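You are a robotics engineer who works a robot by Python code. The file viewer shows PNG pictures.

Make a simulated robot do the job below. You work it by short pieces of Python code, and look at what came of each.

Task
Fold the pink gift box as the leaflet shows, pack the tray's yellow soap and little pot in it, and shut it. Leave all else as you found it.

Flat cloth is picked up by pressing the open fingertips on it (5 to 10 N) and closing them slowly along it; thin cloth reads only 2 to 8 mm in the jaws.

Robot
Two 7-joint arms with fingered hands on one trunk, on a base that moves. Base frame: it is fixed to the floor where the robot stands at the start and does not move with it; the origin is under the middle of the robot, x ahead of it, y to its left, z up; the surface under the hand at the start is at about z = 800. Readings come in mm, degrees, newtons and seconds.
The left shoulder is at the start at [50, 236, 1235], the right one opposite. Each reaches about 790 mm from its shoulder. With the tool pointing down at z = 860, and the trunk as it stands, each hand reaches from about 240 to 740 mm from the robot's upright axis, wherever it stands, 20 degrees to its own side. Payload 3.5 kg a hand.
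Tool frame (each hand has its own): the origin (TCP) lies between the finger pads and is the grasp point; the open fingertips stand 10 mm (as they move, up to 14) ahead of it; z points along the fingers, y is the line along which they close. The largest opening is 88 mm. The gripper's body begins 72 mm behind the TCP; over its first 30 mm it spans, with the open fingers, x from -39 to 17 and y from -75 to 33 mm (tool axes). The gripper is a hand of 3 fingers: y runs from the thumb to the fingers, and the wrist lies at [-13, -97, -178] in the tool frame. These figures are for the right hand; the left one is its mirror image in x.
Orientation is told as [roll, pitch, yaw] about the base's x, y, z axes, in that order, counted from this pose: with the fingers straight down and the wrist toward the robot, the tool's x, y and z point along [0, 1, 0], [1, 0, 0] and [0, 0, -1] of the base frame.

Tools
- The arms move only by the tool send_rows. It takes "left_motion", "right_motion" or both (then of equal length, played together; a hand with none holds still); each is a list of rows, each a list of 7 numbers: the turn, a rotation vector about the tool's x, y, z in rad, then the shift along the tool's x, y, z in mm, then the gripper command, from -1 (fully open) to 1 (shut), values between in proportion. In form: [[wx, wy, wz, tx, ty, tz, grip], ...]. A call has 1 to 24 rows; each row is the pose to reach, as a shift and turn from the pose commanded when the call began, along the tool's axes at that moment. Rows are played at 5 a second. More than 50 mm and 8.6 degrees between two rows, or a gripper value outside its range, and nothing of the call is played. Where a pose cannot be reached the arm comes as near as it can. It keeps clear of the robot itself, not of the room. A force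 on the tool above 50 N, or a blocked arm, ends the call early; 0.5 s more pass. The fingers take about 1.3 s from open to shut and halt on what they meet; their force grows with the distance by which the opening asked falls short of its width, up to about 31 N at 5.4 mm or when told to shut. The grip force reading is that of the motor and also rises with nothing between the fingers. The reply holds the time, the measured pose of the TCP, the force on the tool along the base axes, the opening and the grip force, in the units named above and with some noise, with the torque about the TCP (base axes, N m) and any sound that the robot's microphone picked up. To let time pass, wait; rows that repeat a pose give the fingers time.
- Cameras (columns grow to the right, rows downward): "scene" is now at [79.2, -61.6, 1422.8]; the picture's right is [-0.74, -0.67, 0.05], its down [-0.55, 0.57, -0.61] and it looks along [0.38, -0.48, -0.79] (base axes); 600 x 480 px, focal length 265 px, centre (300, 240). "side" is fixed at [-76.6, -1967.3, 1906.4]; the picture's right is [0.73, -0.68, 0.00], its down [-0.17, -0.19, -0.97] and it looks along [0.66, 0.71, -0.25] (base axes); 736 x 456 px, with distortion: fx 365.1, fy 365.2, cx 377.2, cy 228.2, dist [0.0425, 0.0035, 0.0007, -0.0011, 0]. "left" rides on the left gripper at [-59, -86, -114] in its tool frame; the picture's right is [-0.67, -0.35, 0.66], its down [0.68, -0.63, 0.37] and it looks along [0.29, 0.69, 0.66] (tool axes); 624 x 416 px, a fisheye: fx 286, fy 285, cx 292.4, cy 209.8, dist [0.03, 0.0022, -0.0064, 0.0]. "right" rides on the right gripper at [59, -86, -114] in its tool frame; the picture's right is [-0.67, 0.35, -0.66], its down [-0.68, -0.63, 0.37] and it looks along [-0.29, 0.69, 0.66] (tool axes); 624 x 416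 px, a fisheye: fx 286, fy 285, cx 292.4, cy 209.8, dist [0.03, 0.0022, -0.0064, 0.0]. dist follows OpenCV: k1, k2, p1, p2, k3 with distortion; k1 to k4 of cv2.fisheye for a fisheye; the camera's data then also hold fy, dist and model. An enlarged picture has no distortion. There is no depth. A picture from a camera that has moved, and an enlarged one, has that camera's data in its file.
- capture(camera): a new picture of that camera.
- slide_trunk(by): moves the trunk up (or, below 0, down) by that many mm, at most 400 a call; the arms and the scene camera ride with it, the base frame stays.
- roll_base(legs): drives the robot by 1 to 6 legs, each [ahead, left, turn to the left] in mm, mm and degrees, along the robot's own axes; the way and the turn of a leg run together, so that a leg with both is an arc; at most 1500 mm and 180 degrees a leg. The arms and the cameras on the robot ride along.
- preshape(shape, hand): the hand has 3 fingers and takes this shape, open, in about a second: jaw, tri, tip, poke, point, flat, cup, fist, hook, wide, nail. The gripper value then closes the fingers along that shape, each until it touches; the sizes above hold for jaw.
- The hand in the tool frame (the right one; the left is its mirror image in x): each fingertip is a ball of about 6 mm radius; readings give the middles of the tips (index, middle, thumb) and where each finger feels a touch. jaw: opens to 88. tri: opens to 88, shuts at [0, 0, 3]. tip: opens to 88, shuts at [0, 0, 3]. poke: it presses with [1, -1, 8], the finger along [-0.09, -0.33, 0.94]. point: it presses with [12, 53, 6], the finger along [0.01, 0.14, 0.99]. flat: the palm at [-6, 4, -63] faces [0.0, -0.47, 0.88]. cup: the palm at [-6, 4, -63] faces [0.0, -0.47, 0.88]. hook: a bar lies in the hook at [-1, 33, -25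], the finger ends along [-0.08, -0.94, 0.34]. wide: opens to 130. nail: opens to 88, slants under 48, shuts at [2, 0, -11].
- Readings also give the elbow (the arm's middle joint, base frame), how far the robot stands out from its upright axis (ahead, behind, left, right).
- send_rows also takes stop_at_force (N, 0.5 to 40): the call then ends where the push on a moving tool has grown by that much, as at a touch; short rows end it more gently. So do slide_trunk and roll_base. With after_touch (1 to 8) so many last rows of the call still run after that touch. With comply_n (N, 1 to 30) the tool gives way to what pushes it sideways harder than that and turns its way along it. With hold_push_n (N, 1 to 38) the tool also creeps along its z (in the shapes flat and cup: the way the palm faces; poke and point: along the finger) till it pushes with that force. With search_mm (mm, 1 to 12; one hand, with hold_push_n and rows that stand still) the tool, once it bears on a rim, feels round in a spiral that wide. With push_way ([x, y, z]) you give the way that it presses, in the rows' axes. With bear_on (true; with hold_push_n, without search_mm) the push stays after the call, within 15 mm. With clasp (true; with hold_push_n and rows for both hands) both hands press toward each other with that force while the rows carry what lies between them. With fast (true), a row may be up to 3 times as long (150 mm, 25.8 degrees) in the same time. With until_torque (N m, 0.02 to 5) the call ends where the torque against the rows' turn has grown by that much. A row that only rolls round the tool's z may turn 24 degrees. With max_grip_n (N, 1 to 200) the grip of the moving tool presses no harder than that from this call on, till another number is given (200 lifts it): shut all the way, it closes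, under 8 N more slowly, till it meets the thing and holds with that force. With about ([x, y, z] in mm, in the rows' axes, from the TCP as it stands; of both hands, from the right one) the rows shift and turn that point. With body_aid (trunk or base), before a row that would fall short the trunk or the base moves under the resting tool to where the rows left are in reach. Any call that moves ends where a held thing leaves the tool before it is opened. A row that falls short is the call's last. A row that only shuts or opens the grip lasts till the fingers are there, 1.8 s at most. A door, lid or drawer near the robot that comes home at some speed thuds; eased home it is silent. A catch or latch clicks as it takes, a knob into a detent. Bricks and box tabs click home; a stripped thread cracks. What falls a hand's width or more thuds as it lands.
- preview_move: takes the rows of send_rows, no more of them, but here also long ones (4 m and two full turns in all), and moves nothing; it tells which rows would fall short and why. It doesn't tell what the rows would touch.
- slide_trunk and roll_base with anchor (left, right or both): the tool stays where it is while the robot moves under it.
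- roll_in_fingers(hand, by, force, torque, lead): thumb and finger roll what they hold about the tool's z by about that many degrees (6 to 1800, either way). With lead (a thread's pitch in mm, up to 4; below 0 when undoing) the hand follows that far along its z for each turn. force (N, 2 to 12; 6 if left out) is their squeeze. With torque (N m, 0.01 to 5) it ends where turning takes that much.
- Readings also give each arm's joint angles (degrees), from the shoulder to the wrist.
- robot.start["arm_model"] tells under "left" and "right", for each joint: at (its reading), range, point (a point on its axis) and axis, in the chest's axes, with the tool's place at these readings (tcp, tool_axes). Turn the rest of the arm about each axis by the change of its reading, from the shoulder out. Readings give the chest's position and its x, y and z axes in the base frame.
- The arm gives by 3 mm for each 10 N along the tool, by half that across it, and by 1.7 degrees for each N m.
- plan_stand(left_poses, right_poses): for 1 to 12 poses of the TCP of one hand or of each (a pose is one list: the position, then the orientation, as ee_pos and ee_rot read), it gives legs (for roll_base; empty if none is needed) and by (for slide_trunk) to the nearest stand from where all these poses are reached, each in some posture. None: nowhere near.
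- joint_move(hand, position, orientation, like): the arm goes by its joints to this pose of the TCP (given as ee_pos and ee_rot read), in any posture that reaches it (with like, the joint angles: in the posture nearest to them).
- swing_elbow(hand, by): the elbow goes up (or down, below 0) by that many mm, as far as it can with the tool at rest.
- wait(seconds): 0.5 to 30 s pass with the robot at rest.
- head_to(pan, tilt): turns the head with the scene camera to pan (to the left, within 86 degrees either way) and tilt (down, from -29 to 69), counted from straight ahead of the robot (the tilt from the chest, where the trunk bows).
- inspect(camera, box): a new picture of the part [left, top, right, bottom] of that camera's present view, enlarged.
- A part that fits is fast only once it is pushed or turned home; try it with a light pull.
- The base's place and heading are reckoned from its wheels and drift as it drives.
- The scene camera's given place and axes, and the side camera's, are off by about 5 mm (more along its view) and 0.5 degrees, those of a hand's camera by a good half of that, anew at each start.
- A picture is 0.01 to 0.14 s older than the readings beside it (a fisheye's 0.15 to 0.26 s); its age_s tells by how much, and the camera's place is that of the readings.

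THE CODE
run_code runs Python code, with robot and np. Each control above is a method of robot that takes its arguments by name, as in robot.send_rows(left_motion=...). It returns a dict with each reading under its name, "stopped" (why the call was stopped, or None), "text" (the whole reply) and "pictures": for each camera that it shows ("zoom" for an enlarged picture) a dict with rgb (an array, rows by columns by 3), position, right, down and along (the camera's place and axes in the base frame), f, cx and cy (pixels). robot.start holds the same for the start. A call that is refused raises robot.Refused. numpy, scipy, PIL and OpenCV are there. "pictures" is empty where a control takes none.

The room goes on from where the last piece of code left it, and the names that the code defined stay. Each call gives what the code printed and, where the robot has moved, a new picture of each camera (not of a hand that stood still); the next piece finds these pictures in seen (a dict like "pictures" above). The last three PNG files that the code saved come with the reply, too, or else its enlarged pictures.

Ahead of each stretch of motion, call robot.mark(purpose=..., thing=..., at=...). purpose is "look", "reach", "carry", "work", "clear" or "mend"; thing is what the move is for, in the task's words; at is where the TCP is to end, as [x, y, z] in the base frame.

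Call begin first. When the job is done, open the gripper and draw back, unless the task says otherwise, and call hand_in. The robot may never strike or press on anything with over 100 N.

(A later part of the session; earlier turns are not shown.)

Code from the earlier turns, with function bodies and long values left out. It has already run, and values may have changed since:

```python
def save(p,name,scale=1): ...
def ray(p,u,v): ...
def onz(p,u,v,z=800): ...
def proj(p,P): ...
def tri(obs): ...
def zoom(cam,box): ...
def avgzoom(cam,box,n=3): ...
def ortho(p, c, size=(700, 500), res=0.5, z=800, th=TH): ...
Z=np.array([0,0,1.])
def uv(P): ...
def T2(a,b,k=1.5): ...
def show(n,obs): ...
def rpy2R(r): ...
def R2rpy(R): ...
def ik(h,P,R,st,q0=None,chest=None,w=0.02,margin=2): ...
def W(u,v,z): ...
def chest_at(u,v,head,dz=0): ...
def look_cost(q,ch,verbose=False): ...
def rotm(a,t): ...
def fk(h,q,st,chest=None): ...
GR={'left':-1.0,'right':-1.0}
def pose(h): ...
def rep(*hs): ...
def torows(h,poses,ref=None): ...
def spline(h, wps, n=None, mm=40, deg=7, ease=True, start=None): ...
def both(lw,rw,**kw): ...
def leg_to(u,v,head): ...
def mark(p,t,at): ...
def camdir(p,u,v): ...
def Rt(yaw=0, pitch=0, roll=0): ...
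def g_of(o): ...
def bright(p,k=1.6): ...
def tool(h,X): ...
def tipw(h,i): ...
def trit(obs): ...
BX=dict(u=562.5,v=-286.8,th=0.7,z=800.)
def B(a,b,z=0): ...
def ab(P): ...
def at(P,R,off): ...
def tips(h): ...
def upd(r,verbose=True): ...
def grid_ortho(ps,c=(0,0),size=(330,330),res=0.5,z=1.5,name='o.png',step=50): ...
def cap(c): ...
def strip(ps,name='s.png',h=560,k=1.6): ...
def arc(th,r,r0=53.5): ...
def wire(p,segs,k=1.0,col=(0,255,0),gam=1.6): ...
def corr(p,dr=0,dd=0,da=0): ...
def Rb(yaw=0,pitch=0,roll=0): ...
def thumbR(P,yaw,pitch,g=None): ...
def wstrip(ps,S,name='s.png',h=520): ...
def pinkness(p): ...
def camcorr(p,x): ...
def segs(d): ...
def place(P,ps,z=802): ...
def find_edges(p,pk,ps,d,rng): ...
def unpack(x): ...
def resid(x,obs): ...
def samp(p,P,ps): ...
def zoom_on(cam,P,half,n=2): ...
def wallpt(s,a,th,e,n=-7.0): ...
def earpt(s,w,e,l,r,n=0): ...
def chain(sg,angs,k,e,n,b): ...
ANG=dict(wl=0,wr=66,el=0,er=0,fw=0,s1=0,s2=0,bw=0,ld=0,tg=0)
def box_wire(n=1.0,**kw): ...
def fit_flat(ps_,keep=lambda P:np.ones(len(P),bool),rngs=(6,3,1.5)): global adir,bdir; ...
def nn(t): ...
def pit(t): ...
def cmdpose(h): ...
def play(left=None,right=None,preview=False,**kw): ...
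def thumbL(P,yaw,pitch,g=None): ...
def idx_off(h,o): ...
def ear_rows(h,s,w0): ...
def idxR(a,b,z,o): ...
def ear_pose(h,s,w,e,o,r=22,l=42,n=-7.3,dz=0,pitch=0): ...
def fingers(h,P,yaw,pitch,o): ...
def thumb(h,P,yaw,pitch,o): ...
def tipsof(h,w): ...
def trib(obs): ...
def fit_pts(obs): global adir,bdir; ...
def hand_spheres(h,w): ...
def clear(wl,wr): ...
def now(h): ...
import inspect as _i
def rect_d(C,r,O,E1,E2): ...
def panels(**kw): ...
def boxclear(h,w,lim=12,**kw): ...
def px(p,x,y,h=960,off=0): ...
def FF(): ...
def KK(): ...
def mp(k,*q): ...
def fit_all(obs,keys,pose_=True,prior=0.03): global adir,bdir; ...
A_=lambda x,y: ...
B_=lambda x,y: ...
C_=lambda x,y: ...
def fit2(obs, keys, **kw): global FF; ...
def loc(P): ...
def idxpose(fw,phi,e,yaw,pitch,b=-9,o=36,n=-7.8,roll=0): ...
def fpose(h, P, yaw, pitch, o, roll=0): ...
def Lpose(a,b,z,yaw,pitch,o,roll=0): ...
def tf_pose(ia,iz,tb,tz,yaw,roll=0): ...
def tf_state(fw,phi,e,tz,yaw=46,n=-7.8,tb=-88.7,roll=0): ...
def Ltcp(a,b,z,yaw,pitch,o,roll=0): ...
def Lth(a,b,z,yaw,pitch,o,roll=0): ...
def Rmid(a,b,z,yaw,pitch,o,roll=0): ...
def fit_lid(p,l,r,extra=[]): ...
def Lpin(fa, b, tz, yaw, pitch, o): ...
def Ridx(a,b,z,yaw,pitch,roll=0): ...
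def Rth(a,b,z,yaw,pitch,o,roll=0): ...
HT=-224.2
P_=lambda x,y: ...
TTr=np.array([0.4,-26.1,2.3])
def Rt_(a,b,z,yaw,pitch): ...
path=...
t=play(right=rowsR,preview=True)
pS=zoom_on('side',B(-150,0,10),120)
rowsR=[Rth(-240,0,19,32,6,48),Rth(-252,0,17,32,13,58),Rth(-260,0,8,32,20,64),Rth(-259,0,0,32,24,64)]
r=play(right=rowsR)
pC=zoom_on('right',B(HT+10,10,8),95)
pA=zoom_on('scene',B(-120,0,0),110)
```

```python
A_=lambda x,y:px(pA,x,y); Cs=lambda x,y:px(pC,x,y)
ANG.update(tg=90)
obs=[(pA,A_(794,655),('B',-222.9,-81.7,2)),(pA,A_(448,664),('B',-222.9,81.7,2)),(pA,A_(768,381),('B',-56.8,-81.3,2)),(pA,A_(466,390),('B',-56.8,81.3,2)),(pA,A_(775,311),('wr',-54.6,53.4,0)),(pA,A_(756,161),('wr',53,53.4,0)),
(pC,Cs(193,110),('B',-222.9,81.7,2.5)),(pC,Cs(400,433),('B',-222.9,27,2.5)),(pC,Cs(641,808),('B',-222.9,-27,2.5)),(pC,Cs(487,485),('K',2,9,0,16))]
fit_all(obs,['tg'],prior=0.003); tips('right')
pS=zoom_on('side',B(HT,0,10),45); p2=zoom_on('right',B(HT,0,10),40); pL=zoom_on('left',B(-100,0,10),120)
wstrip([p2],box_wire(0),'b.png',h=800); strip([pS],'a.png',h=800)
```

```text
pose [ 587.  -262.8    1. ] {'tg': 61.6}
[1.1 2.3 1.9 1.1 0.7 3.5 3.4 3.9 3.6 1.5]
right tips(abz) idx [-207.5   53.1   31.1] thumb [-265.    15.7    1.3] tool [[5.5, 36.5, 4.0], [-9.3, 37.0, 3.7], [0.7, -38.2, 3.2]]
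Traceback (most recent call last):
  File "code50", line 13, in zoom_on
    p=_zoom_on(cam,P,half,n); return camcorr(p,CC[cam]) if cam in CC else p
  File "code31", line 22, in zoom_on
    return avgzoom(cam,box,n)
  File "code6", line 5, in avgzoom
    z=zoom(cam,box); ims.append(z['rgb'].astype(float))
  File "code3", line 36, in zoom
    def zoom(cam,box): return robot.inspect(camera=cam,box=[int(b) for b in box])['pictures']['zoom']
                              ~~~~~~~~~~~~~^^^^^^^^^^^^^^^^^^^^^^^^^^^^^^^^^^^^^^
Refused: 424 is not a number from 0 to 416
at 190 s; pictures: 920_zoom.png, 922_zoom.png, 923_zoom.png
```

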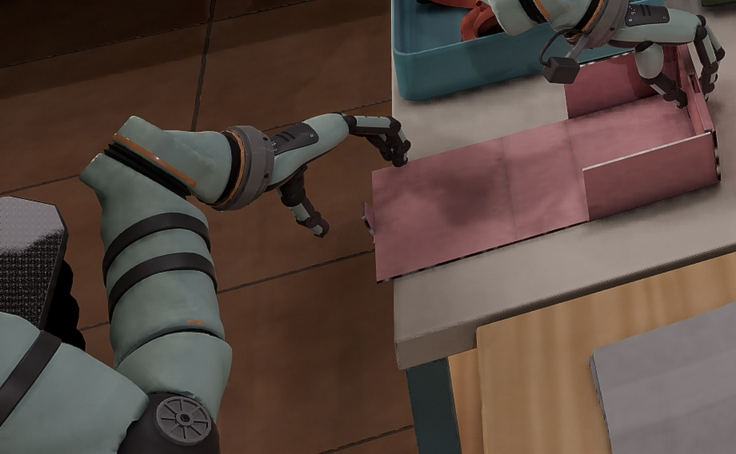

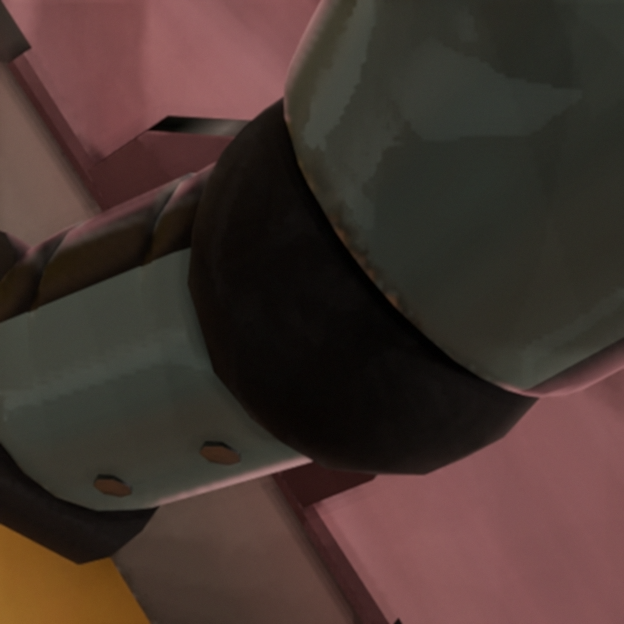

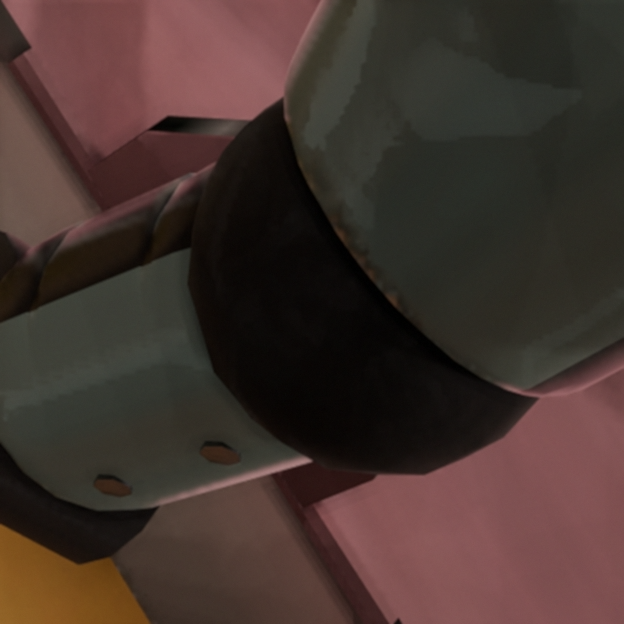

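```python
k2=lambda x,y:(x,y)
o2=[o for o in obs if o[0] is pC][:3]+[(p2,(165,117),('K',2,9,1.25,16)),(p2,(149,130),('K',2,9,-1.25,16)),(p2,(375,478),('K',2,9,-1.25,-16)),(p2,(30,47),('B',-222.9,27,2.5))]
BXs=dict(BX); fit_all(o2,['tg'],prior=0.003); BXr=dict(BX); tips('right')
wstrip([p2,pC],box_wire(0),'b.png',h=800)
print(BXs,BXr)
```

```text
pose [ 581.4 -264.9   -0. ] {'tg': 82.0}
[1.1 0.6 0.3 0.2 0.3 0.2 0.2]
right tips(abz) idx [-202.7   51.7   31.1] thumb [-259.6   13.3    1.3] tool [[5.5, 36.5, 4.0], [-9.3, 37.0, 3.7], [0.7, -38.2, 3.2]]
{'u': 587.0084113179249, 'v': -262.77615972623875, 'th': 0.9748321872290528, 'z': 800.5} {'u': 581.352333462412, 'v': -264.9385175534844, 'th': -0.00680232080311902, 'z': 800.5}
at 190 s; pictures: b.png
```

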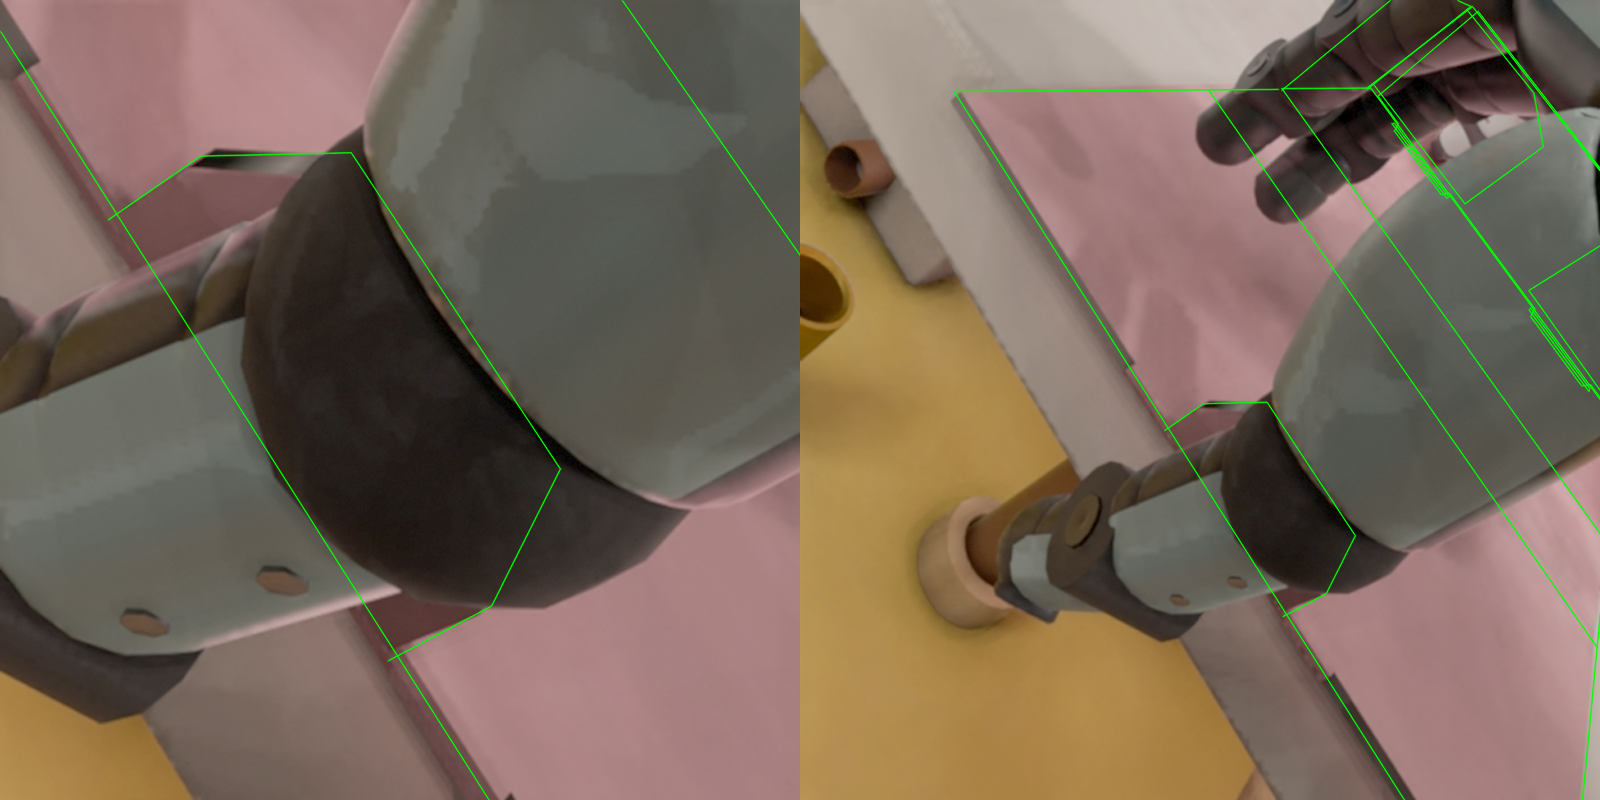

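```python
BX.update(u=585.0,v=-263.2,th=0.8); adir=B(1,0)-B(0,0); bdir=B(0,1)-B(0,0); ANG.update(tg=78)
Pl,Rl=pose('left'); print(ab(Pl),ab(pose('right')[0]))
g30=g_of(32)
lw=[(Pl+Z*52+bdir*2,Rb(0,8),g30),(B(34,66,82),Rb(-45,3),g30),(B(17,81,72),Rb(-84,0),g30),(B(15,81.5,40),Rb(-88,0),g30)]
rowsL=[(Pl+Z*2,Rl,g30)]+spline('left',lw,start=(Pl+Z*2,Rl),mm=32,deg=8,ease=False); rowsL=[(p,R,g30) for p,R,g in rowsL]
rw=[Rth(-252,-30,-4,28,35,40),Rth(-238,-50,-16,25,45,24),Rth(-222,-50,-16,25,45,24)]
rowsR=spline('right',rw,n=8)
for w in rowsL: print(ab(w[0]).round(0),boxclear('left',w,8))
for w in rowsR: print([t.round(0) for t in tipsof('right',w)],boxclear('right',w,8))
t=play(left=rowsL,right=rowsR,preview=True)
def lidpose(be,la,e,yaw,pitch,b=-50,o=24,n=-7.5):
    R=Rb(yaw,pitch); return (at(chain(-1,[be,la,0],1,e,n,b)-Z*1.5,R,[0,-o/2-6.3,2.8]),R,g_of(o))
up=[(3,2,105,25,45),(10,4,101,25,44),(22,7,97,25,41),(36,9,94,25,37),(50,10,93,25,32),(64,10,93,25,27),(78,10,93,25,22),(88,12,93,25,18),(90,19,93,25,16)]
rowsU=[lidpose(*p) for p in up]
for p,w in zip(up,rowsU): print(p,tipsof('right',w)[1].round(0),boxclear('right',w,6,bw=p[0],ld=p[1]),boxclear('left',rowsL[-1],15,bw=p[0],ld=p[1]).get('lid'),clear(rowsL[-1],w))
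t=play(right=[rowsR[-1]]+rowsU,preview=True)
```

```text
[52.9 38.5 18.9] [-233.4   31.    19.8]
[53. 39. 21.] {'floor': (5.5, 17)}
[53. 40. 58.] {}
[53. 41. 72.] {}
[51. 44. 76.] {}
[48. 48. 78.] {}
[44. 53. 80.] {}
[40. 59. 81.] {}
[36. 63. 82.] {}
[33. 67. 82.] {}
[30. 71. 82.] {}
[26. 74. 80.] {}
[23. 77. 79.] {}
[19. 80. 76.] {}
[17. 81. 71.] {}
[15. 82. 40.] {}
[array([-206.,   32.,   32.]), array([-262.,    2.,    2.])] {}
[array([-210.,   15.,   30.]), array([-259.,  -11.,    0.])] {}
[array([-213.,   -1.,   28.]), array([-256.,  -24.,   -1.])] {'tongue': (6.8, 24)}
[array([-214.,  -14.,   24.]), array([-251.,  -33.,   -4.])] {'tongue': (4.2, 24)}
[array([-214.,  -25.,   18.]), array([-246.,  -40.,   -9.])] {'tongue': (3.7, 24)}
[array([-215.,  -33.,   12.]), array([-242.,  -46.,  -14.])] {'lid': (2.5, 24)}
[array([-214.,  -40.,    9.]), array([-238.,  -51.,  -15.])] {'lid': (-0.1, 24)}
[array([-199.,  -39.,    9.]), array([-223.,  -50.,  -15.])] {'lid': (-0.1, 24)}
every row is in reach
(3, 2, 105, 25, 45) [-219.  -50.    5.] {'lid': (-0.4, 17)} None (208, 20, 31)
(10, 4, 101, 25, 44) [-213.  -50.   28.] {'lid': (-0.7, 15)} None (199, 20, 31)
(22, 7, 97, 25, 41) [-198.  -50.   62.] {'lid': (-2.6, 15)} None (184, 19, 24)
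(36, 9, 94, 25, 37) [-175.  -50.   95.] {'lid': (-1.5, 15)} None (162, 18, 24)
(50, 10, 93, 25, 32) [-147.  -50.  121.] {'lid': (-0.8, 17)} None (140, 18, 24)
(64, 10, 93, 25, 27) [-115.  -50.  139.] {'lid': (-0.9, 17)} None (118, 18, 24)
(78, 10, 93, 25, 22) [-79. -50. 149.] {'lid': (-1.1, 17)} None (99, 18, 24)
(88, 12, 93, 25, 18) [-50. -50. 150.] {'lid': (-1.3, 17)} None (86, 11, 24)
(90, 19, 93, 25, 16) [-34. -50. 148.] {'lid': (-1.4, 17)} None (80, 11, 24)
every row is in reach
at 190 s; pictures: scene, side
```

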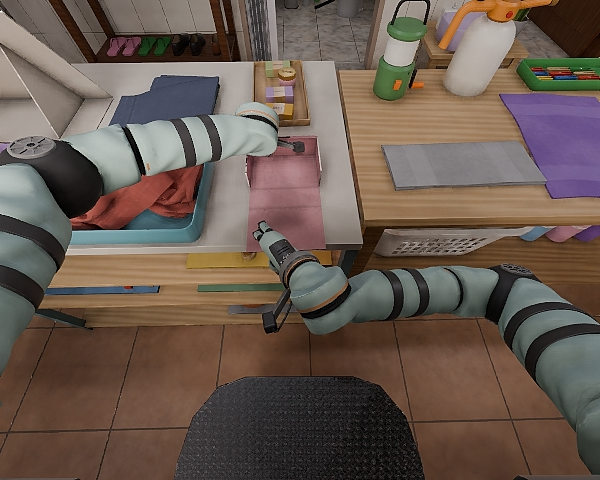

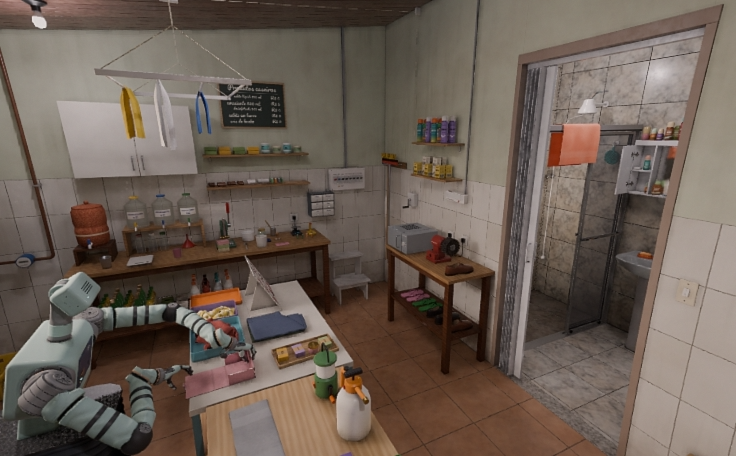

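```python
ya=np.linspace(5.5,-88,14)
pts=[(53,39,21),(53,40,44),(52,43,66),(49,48,74),(45,54,77),(40,60,78),(35,66,78),(30,71,78),(25,76,77),(20,79.5,75),(17,81,70),(15.5,81.5,60),(15,81.5,48),(15,81.5,39)]
rowsL=[(B(*p),Rb(y,pt),g30) for p,y,pt in zip(pts,ya,np.linspace(10.6,0,14))]
rowsL+=[(rowsL[-1][0],rowsL[-1][1],1.0)]*2
rw=[Rth(-256,-30,4,29,33,48),Rth(-248,-52,-6,26,42,34),Rth(-238,-52,-16,25,46,32)]
rowsR=spline('right',rw,n=9)
print([boxclear('left',w,5) for w in rowsL[:14]]); print([boxclear('right',w,6) for w in rowsR])
t=play(left=rowsL,right=rowsR,preview=True)
if 'every row' in t:
    mark('reach','pink gift box: hold the left side wall, thumb under the lid',rowsL[-1][0])
    r=play(left=rowsL,right=rowsR,max_grip_n=15); rep(); tips('left'); tips('right')
    pA=zoom_on('scene',B(-80,0,0),110); pC=zoom_on('right',B(HT,-30,0),95); pB=zoom_on('left',B(30,0,25),105)
    wstrip([pB,pC],box_wire(1.25),'b.png',h=960); wstrip([pA],box_wire(0),'a.png',h=960)
```

```text
[{}, {}, {}, {}, {}, {}, {}, {}, {}, {}, {}, {}, {}, {}]
[{}, {}, {}, {}, {}, {}, {}, {}, {}]
every row is in reach
  * left_mean force [0.14, 0.04, -0.11]
  * left_touch [[-1.4, -0.4, 3.3], [9.9, 1.0, 2.7], [0.7, -3.7, 2.3]]
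  * right_mean force [0.02, 0.16, 0.11]
left uv [ 598.7 -180.6  838.3] rpy [   0.1    0.1 -104.4] F(uvz) [-0.3  0.1  0.1] open 0.0 gf 15.2 q [ 86.  31. -58.  34. 135. -87. -48.]
right uv [ 360.5 -313.4  800. ] rpy [  0.1 -46.    8.6] F(uvz) [ 0.1 -0.1  0.3] open 32.8 gf 0.1 q [ 41.  43. -76. 127. -26. -74. 108.]
left tips(abz) idx [12.7 79.  34.5] thumb [15.4 89.6 35.7] tool [[-2.3, 3.3, 3.3], [9.8, 4.2, 3.3], [0.8, -7.2, 2.1]]
right tips(abz) idx [-211.   -34.8   13. ] thumb [-238.2  -53.6  -18.5] tool [[5.1, 22.3, 3.6], [-9.2, 21.6, 3.5], [-0.3, -23.1, 2.0]]
at 196 s; pictures: scene, right, left, side, b.png, a.png
```

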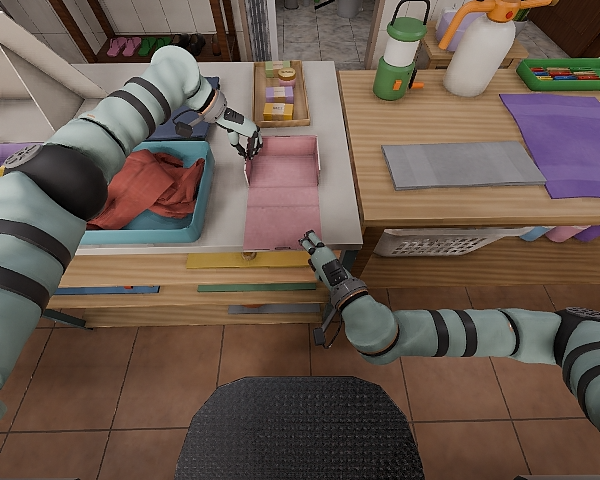

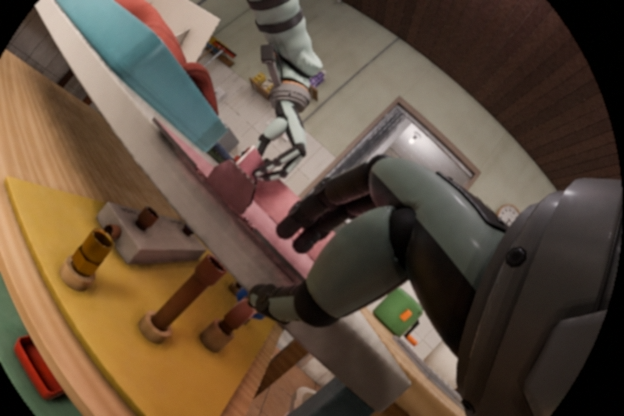

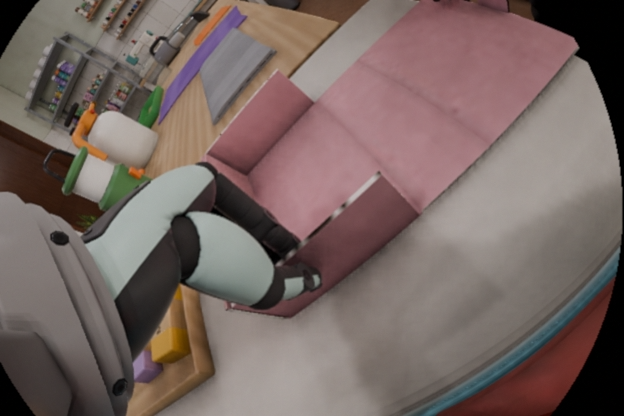

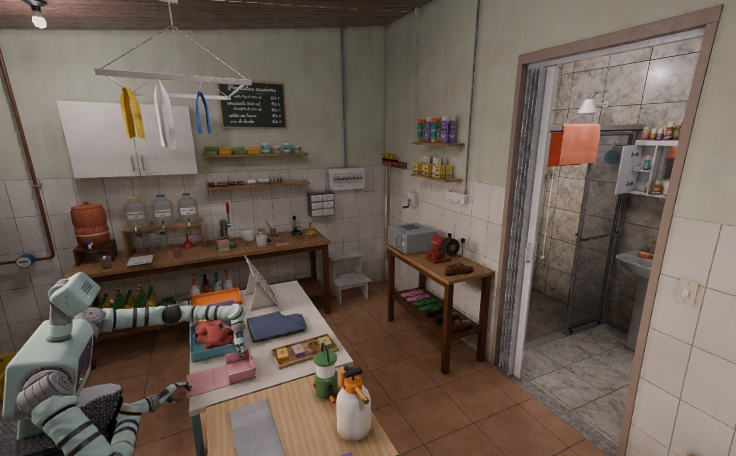

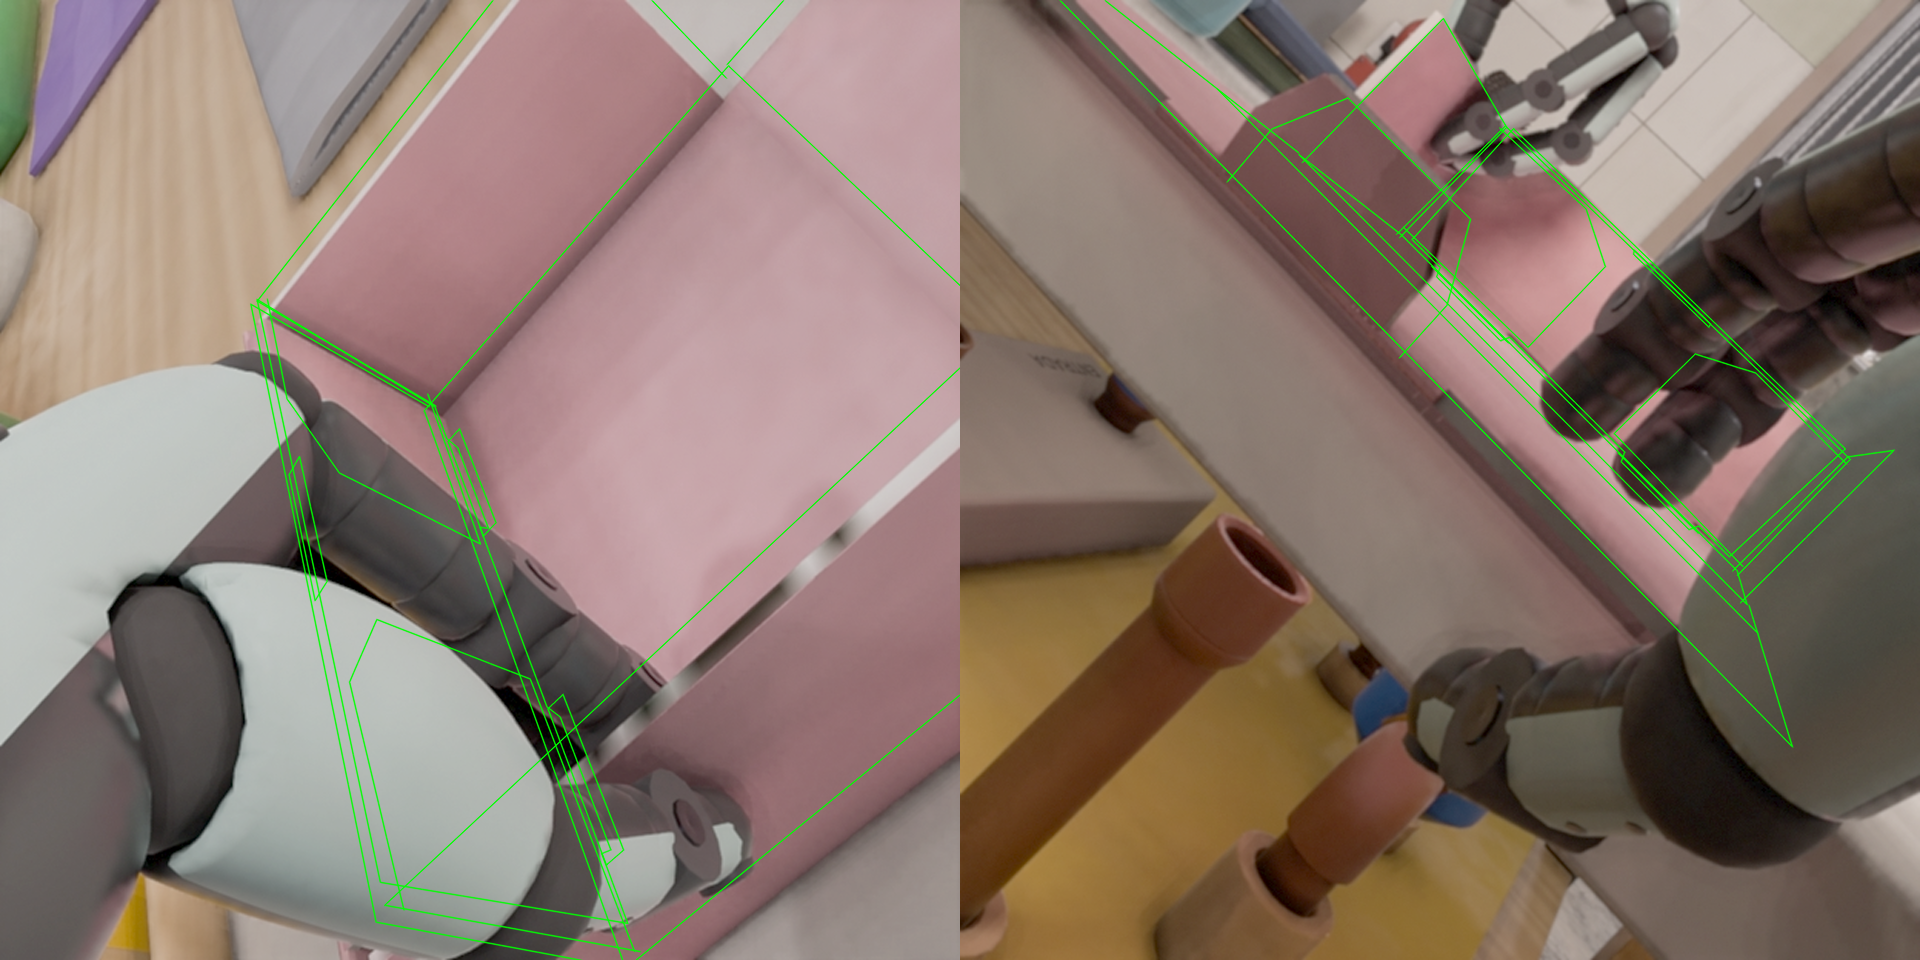

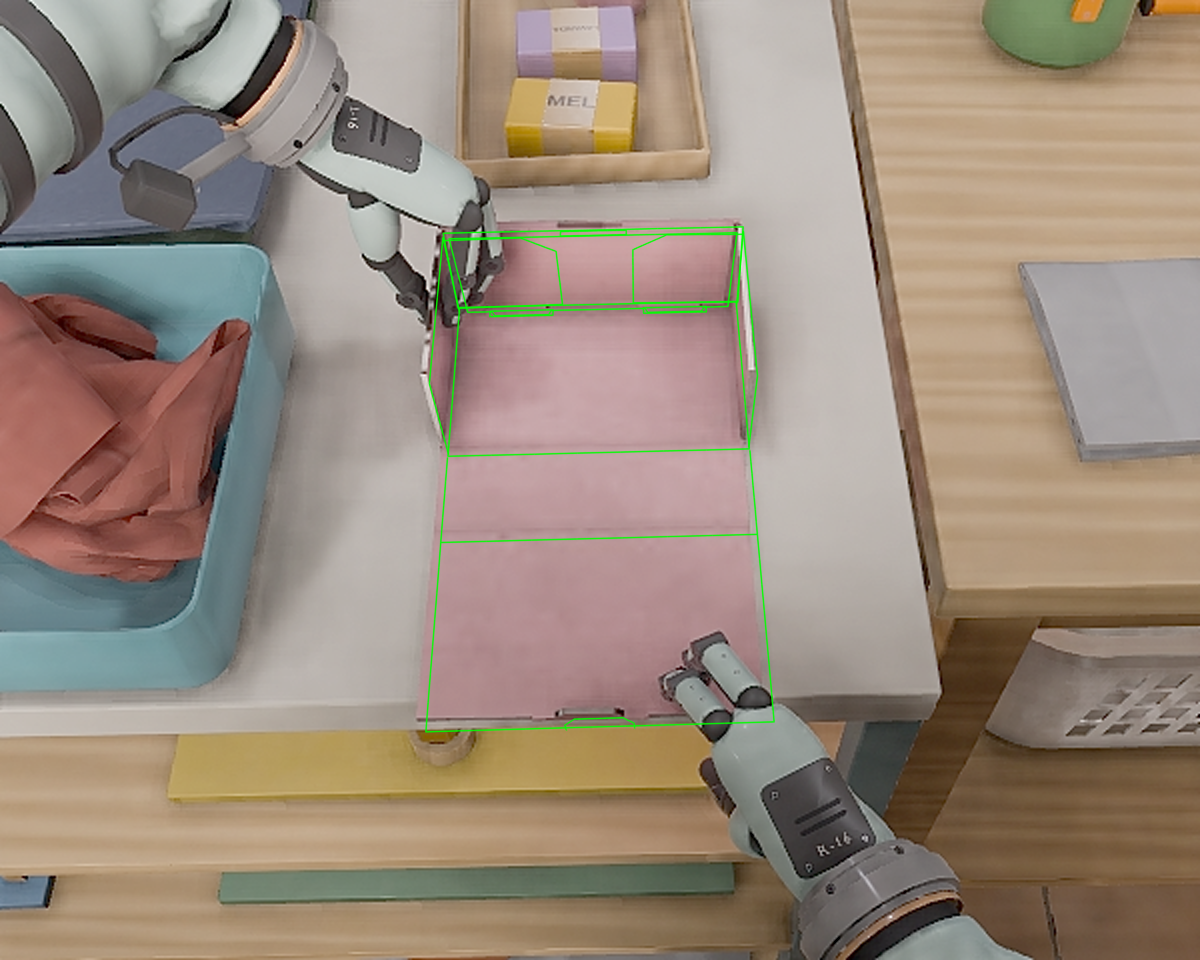

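```python
A_=lambda x,y:px(pA,x,y)
obs=[(pA,A_(419,720),('B',-222.9,81.7,2)),(pA,A_(744,441),('B',-56.8,-81.3,2)),(pA,A_(444,446),('B',-56.8,81.3,2)),(pA,A_(752,368),('wr',-54.6,53.4,0)),(pA,A_(424,375),('wl',-54.6,53.4,0)),(pA,A_(738,227),('wr',53,53.4,0)),(pA,A_(750,529),('B',-113.4,-81.7,2)),(pA,A_(435,535),('B',-113.4,81.7,2)),
 (pA,A_(558,225),('F',1,3,-1.25,18)),(pA,A_(622,224),('F',1,3,-1.25,-18))]
fit_all(obs,['wl','wr']); tips('right')
Pl,Rl=pose('left'); BX['u']-=12
rowsL=[(Pl-adir*d,Rl,1.0) for d in (6,12,12)]
rowsR=[Rth(-228,-52,-15.5,25,46,32),Rth(-220,-52,-14,25,46,32),Rth(-218,-52,-8,25,46,32)]
up=[(3,2,103,25,45),(10,4,100,25,44),(22,7,97,25,41),(36,9,94,25,37),(50,10,93,25,32),(64,10,93,25,27),(78,10,93,25,22),(87,12,93,25,18),(90,18,93,25,16)]
rowsU=[lidpose(*p,b=-52,o=32) for p in up]
print(uv(rowsR[1][0]),tipsof('right',rowsR[1]),'table edge',ab(W(376.4,-310,800))[0])
t=play(left=rowsL,right=rowsR+rowsU,preview=True)
if 'every row' in t:
    mark('work','pink gift box: back wall and lid up',rowsU[-1][0])
    r=play(left=rowsL,right=rowsR+rowsU[:3]); rep(); tips('right')
    ANG.update(bw=22,ld=7)
    pA=zoom_on('scene',B(-80,0,30),110); pC=zoom_on('right',chain(-1,KK(),1,100,0,-30),95)
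    wstrip([pA,pC],box_wire(0),'a.png',h=800)
```

```text
pose [ 589.8 -261.2    0.4] {'wl': 88.5, 'wr': 89.4}
[0.4 0.9 1.3 0.9 0.2 0.9 1.6 1.3 0.6 0.4]
right tips(abz) idx [-215.5  -38.2   13. ] thumb [-242.6  -57.2  -18.5] tool [[5.1, 22.3, 3.6], [-9.2, 21.6, 3.5], [-0.3, -23.1, 2.0]]
[ 370.3 -308.9  804.5] (array([-192.3,  -39.1,   17.4]), array([-220.7,  -52.3,  -12.9])) table edge -201.68961442315037
every row is in reach
  * left_touch [[-7.0, -1.9, 3.7], [9.6, -1.1, 2.0], [0.3, -3.5, 1.2]]
  * right_touch [None, None, [-1.3, -23.4, -13.4]]
left uv [ 585.7 -182.2  840. ] rpy [   0.1    0.  -104.3] F(uvz) [2.5 0.8 1.5] open 0.0 gf 15.3 q [ 84.  35. -59.  44. 134. -84. -44.]
right uv [ 394.4 -309.1  879.6] rpy [ -0.3 -40.7   7.9] F(uvz) [-0.3  0.1 -0.7] open 31.4 gf 0.0 q [ 52.  44. -66. 135.   4. -83.  98.]
right tips(abz) idx [-168.4  -33.9   90.9] thumb [-198.7  -52.5   60.4] tool [[5.1, 22.3, 3.6], [-9.2, 21.6, 3.5], [1.0, -24.4, 3.7]]
at 198 s; pictures: scene, right, left, side, a.png
```

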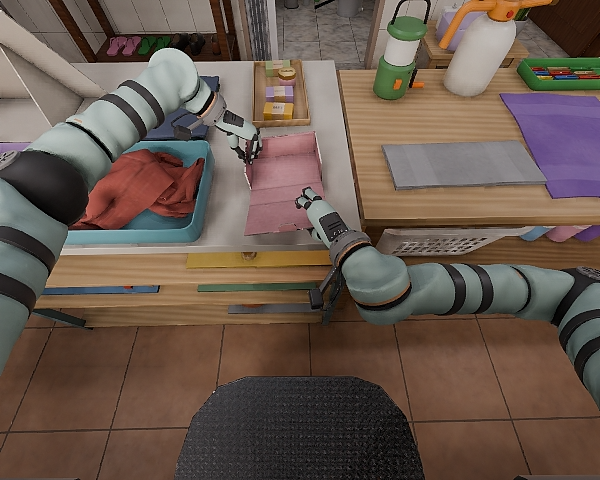

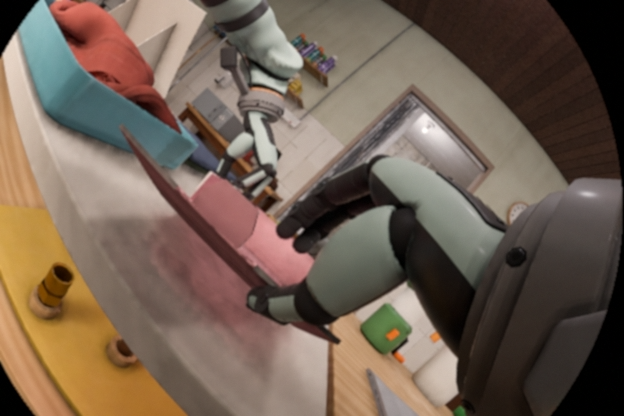

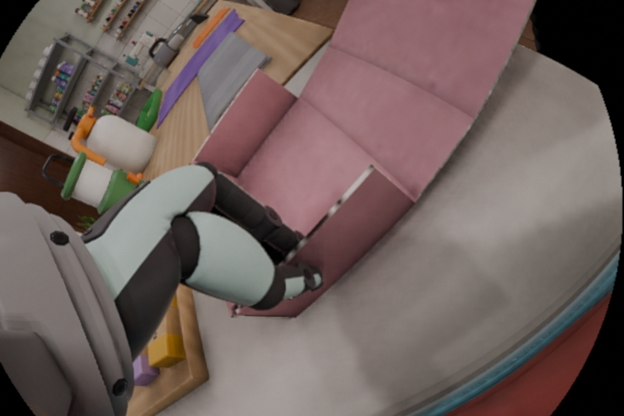

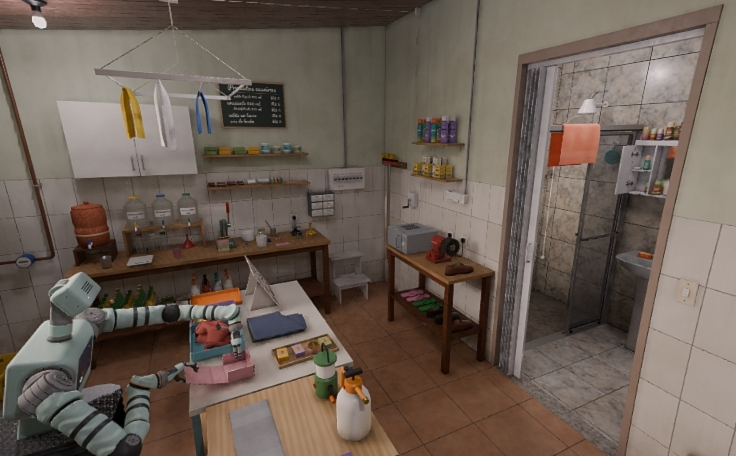

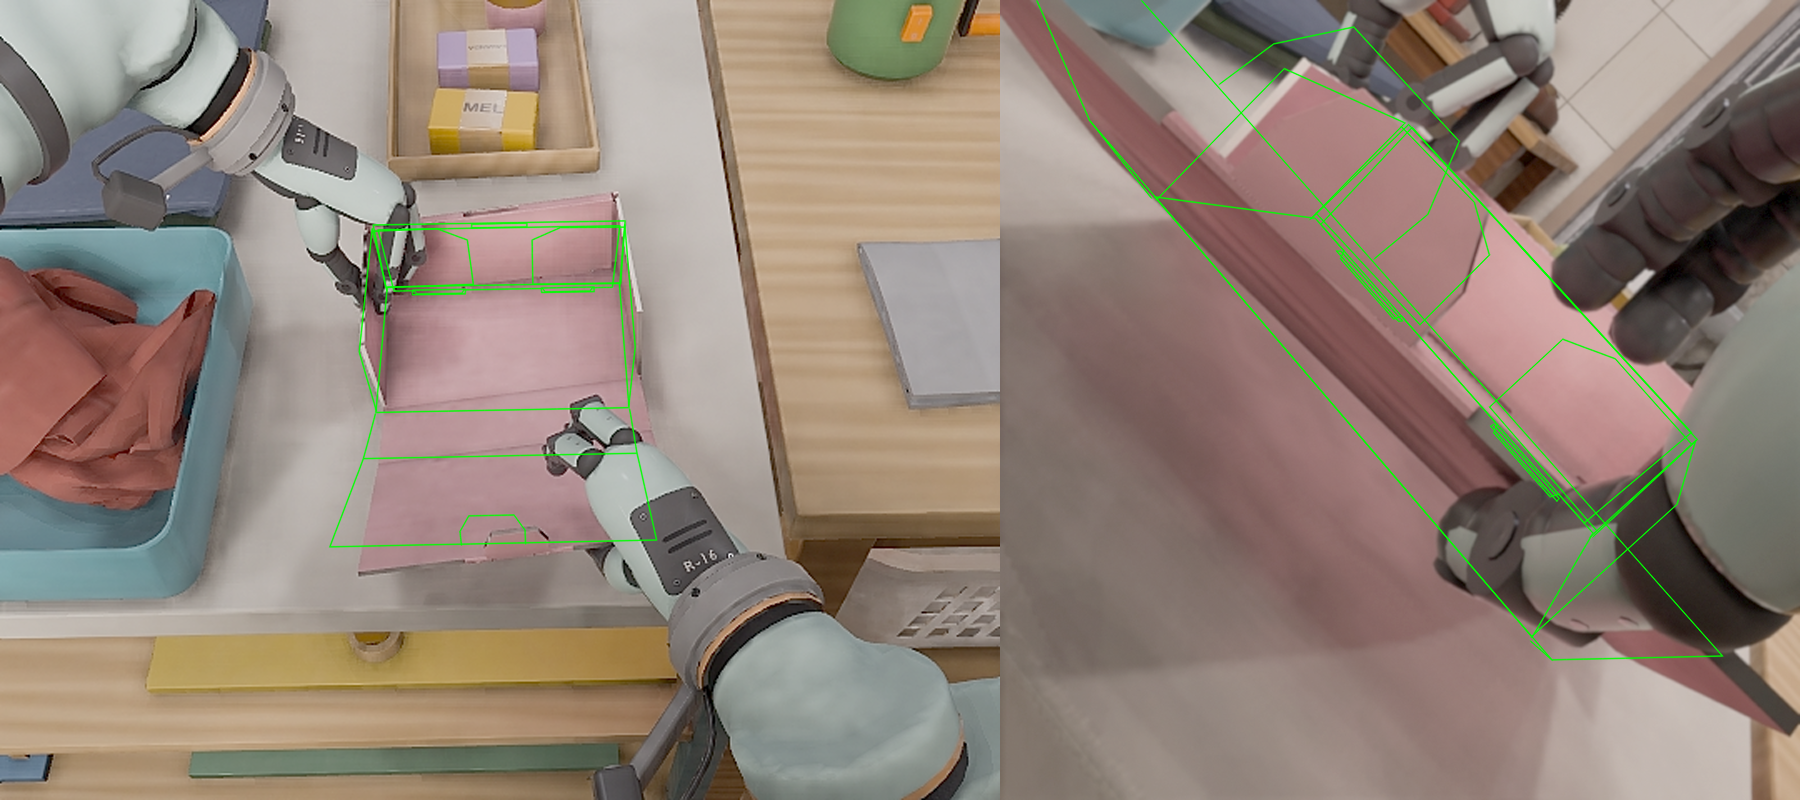

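```python
A8=lambda x,y:px(pA,x,y,800)
obs=[(pA,A8(359,573),('K',1,109.5,0,81.7)),(pA,A8(640,378),('B',-56.8,-81.3,2)),(pA,A8(384,408),('B',-56.8,81.3,2)),(pA,A8(640,310),('wr',-54.6,53.4,0)),(pA,A8(363,343),('wl',-54.6,53.4,0)),(pA,A8(616,197),('wr',53,53.4,0)),(pA,A8(376,463),('K',1,0,0,81.7)),
 (pA,A8(466,213),('F',1,3,-1.25,18))]
fit_all(obs,['bw','ld']); tips('right')
def locK(P):
    H=chain(-1,KK(),1,0,0,0); t=np.radians(ANG['bw']+ANG['ld']); d=ab(P)-ab(H); return round(-d[0]*np.cos(t)+d[2]*np.sin(t),1),round(d[0]*np.sin(t)+d[2]*np.cos(t),1)
print(locK(tipw('right',2)))
b_=ab(tipw('right',2))[1]
up=[(32,9,96,20,38),(46,10,94,20,33),(60,10,93,20,28),(74,10,93,20,23),(85,11,93,20,19),(90,17,93,20,16)]
rowsU=[lidpose(*p,b=-42,o=32) for p in up]
print([tipsof('right',w)[1].round(0) for w in rowsU],[boxclear('right',w,3,bw=p[0],ld=p[1]) for p,w in zip(up,rowsU)])
Pl,Rl=cmdpose('left'); rowsL=[(Pl-Z*2.5,Rl,1.0)]
t=play(left=rowsL,right=rowsU,preview=True); print(clear(rowsL[0],rowsU[-1]),boxclear('left',rowsL[0],20,bw=90,ld=17))
```

```text
pose [ 591.2 -260.8    4.7] {'bw': 10.9, 'ld': 10.4}
[5.4 6.4 3.6 7.8 2.2 5.2 2.6 1.5]
right tips(abz) idx [-183.9  -20.6   90.9] thumb [-215.5  -36.9   60.4] tool [[5.1, 22.3, 3.6], [-9.2, 21.6, 3.5], [1.0, -24.4, 3.7]]
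(np.float64(113.8), np.float64(7.9))
[array([-183.,  -42.,   88.]), array([-155.,  -42.,  115.]), array([-124.,  -42.,  135.]), array([-90., -42., 147.]), array([-60., -42., 150.]), array([-37., -42., 149.])] [{'lid': (-1.5, 15)}, {'lid': (-0.7, 17)}, {'lid': (-0.9, 17)}, {'lid': (-1.1, 17)}, {'lid': (-1.3, 17)}, {'lid': (-1.4, 17), 'tongue': (2.6, 24)}]
every row is in reach
(73, 11, 24) {'wallL': (-4.7, 17), 'lid': (18.9, 11)}
at 198 s; pictures: scene, side
```

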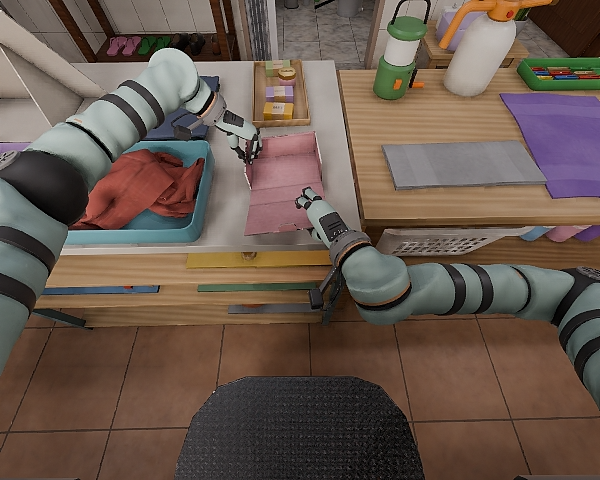

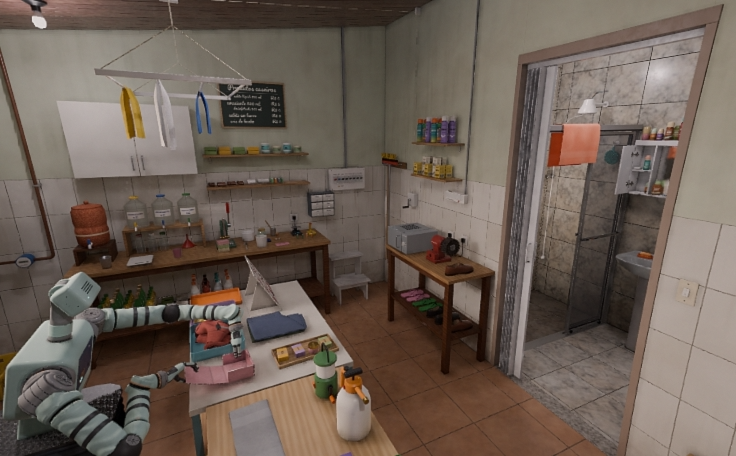

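```python
pB=zoom_on('left',B(-40,0,25),150); pS=zoom_on('side',B(-60,0,20),45)
strip([pB],'b.png',h=960); strip([pS],'a.png',h=800)
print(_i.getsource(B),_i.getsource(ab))
```

```text
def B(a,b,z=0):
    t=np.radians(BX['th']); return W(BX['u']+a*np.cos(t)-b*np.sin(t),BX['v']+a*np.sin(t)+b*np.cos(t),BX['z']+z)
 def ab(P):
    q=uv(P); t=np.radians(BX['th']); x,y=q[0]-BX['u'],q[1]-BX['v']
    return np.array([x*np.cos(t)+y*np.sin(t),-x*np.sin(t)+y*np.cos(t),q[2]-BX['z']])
at 198 s; pictures: b.png, a.png
```

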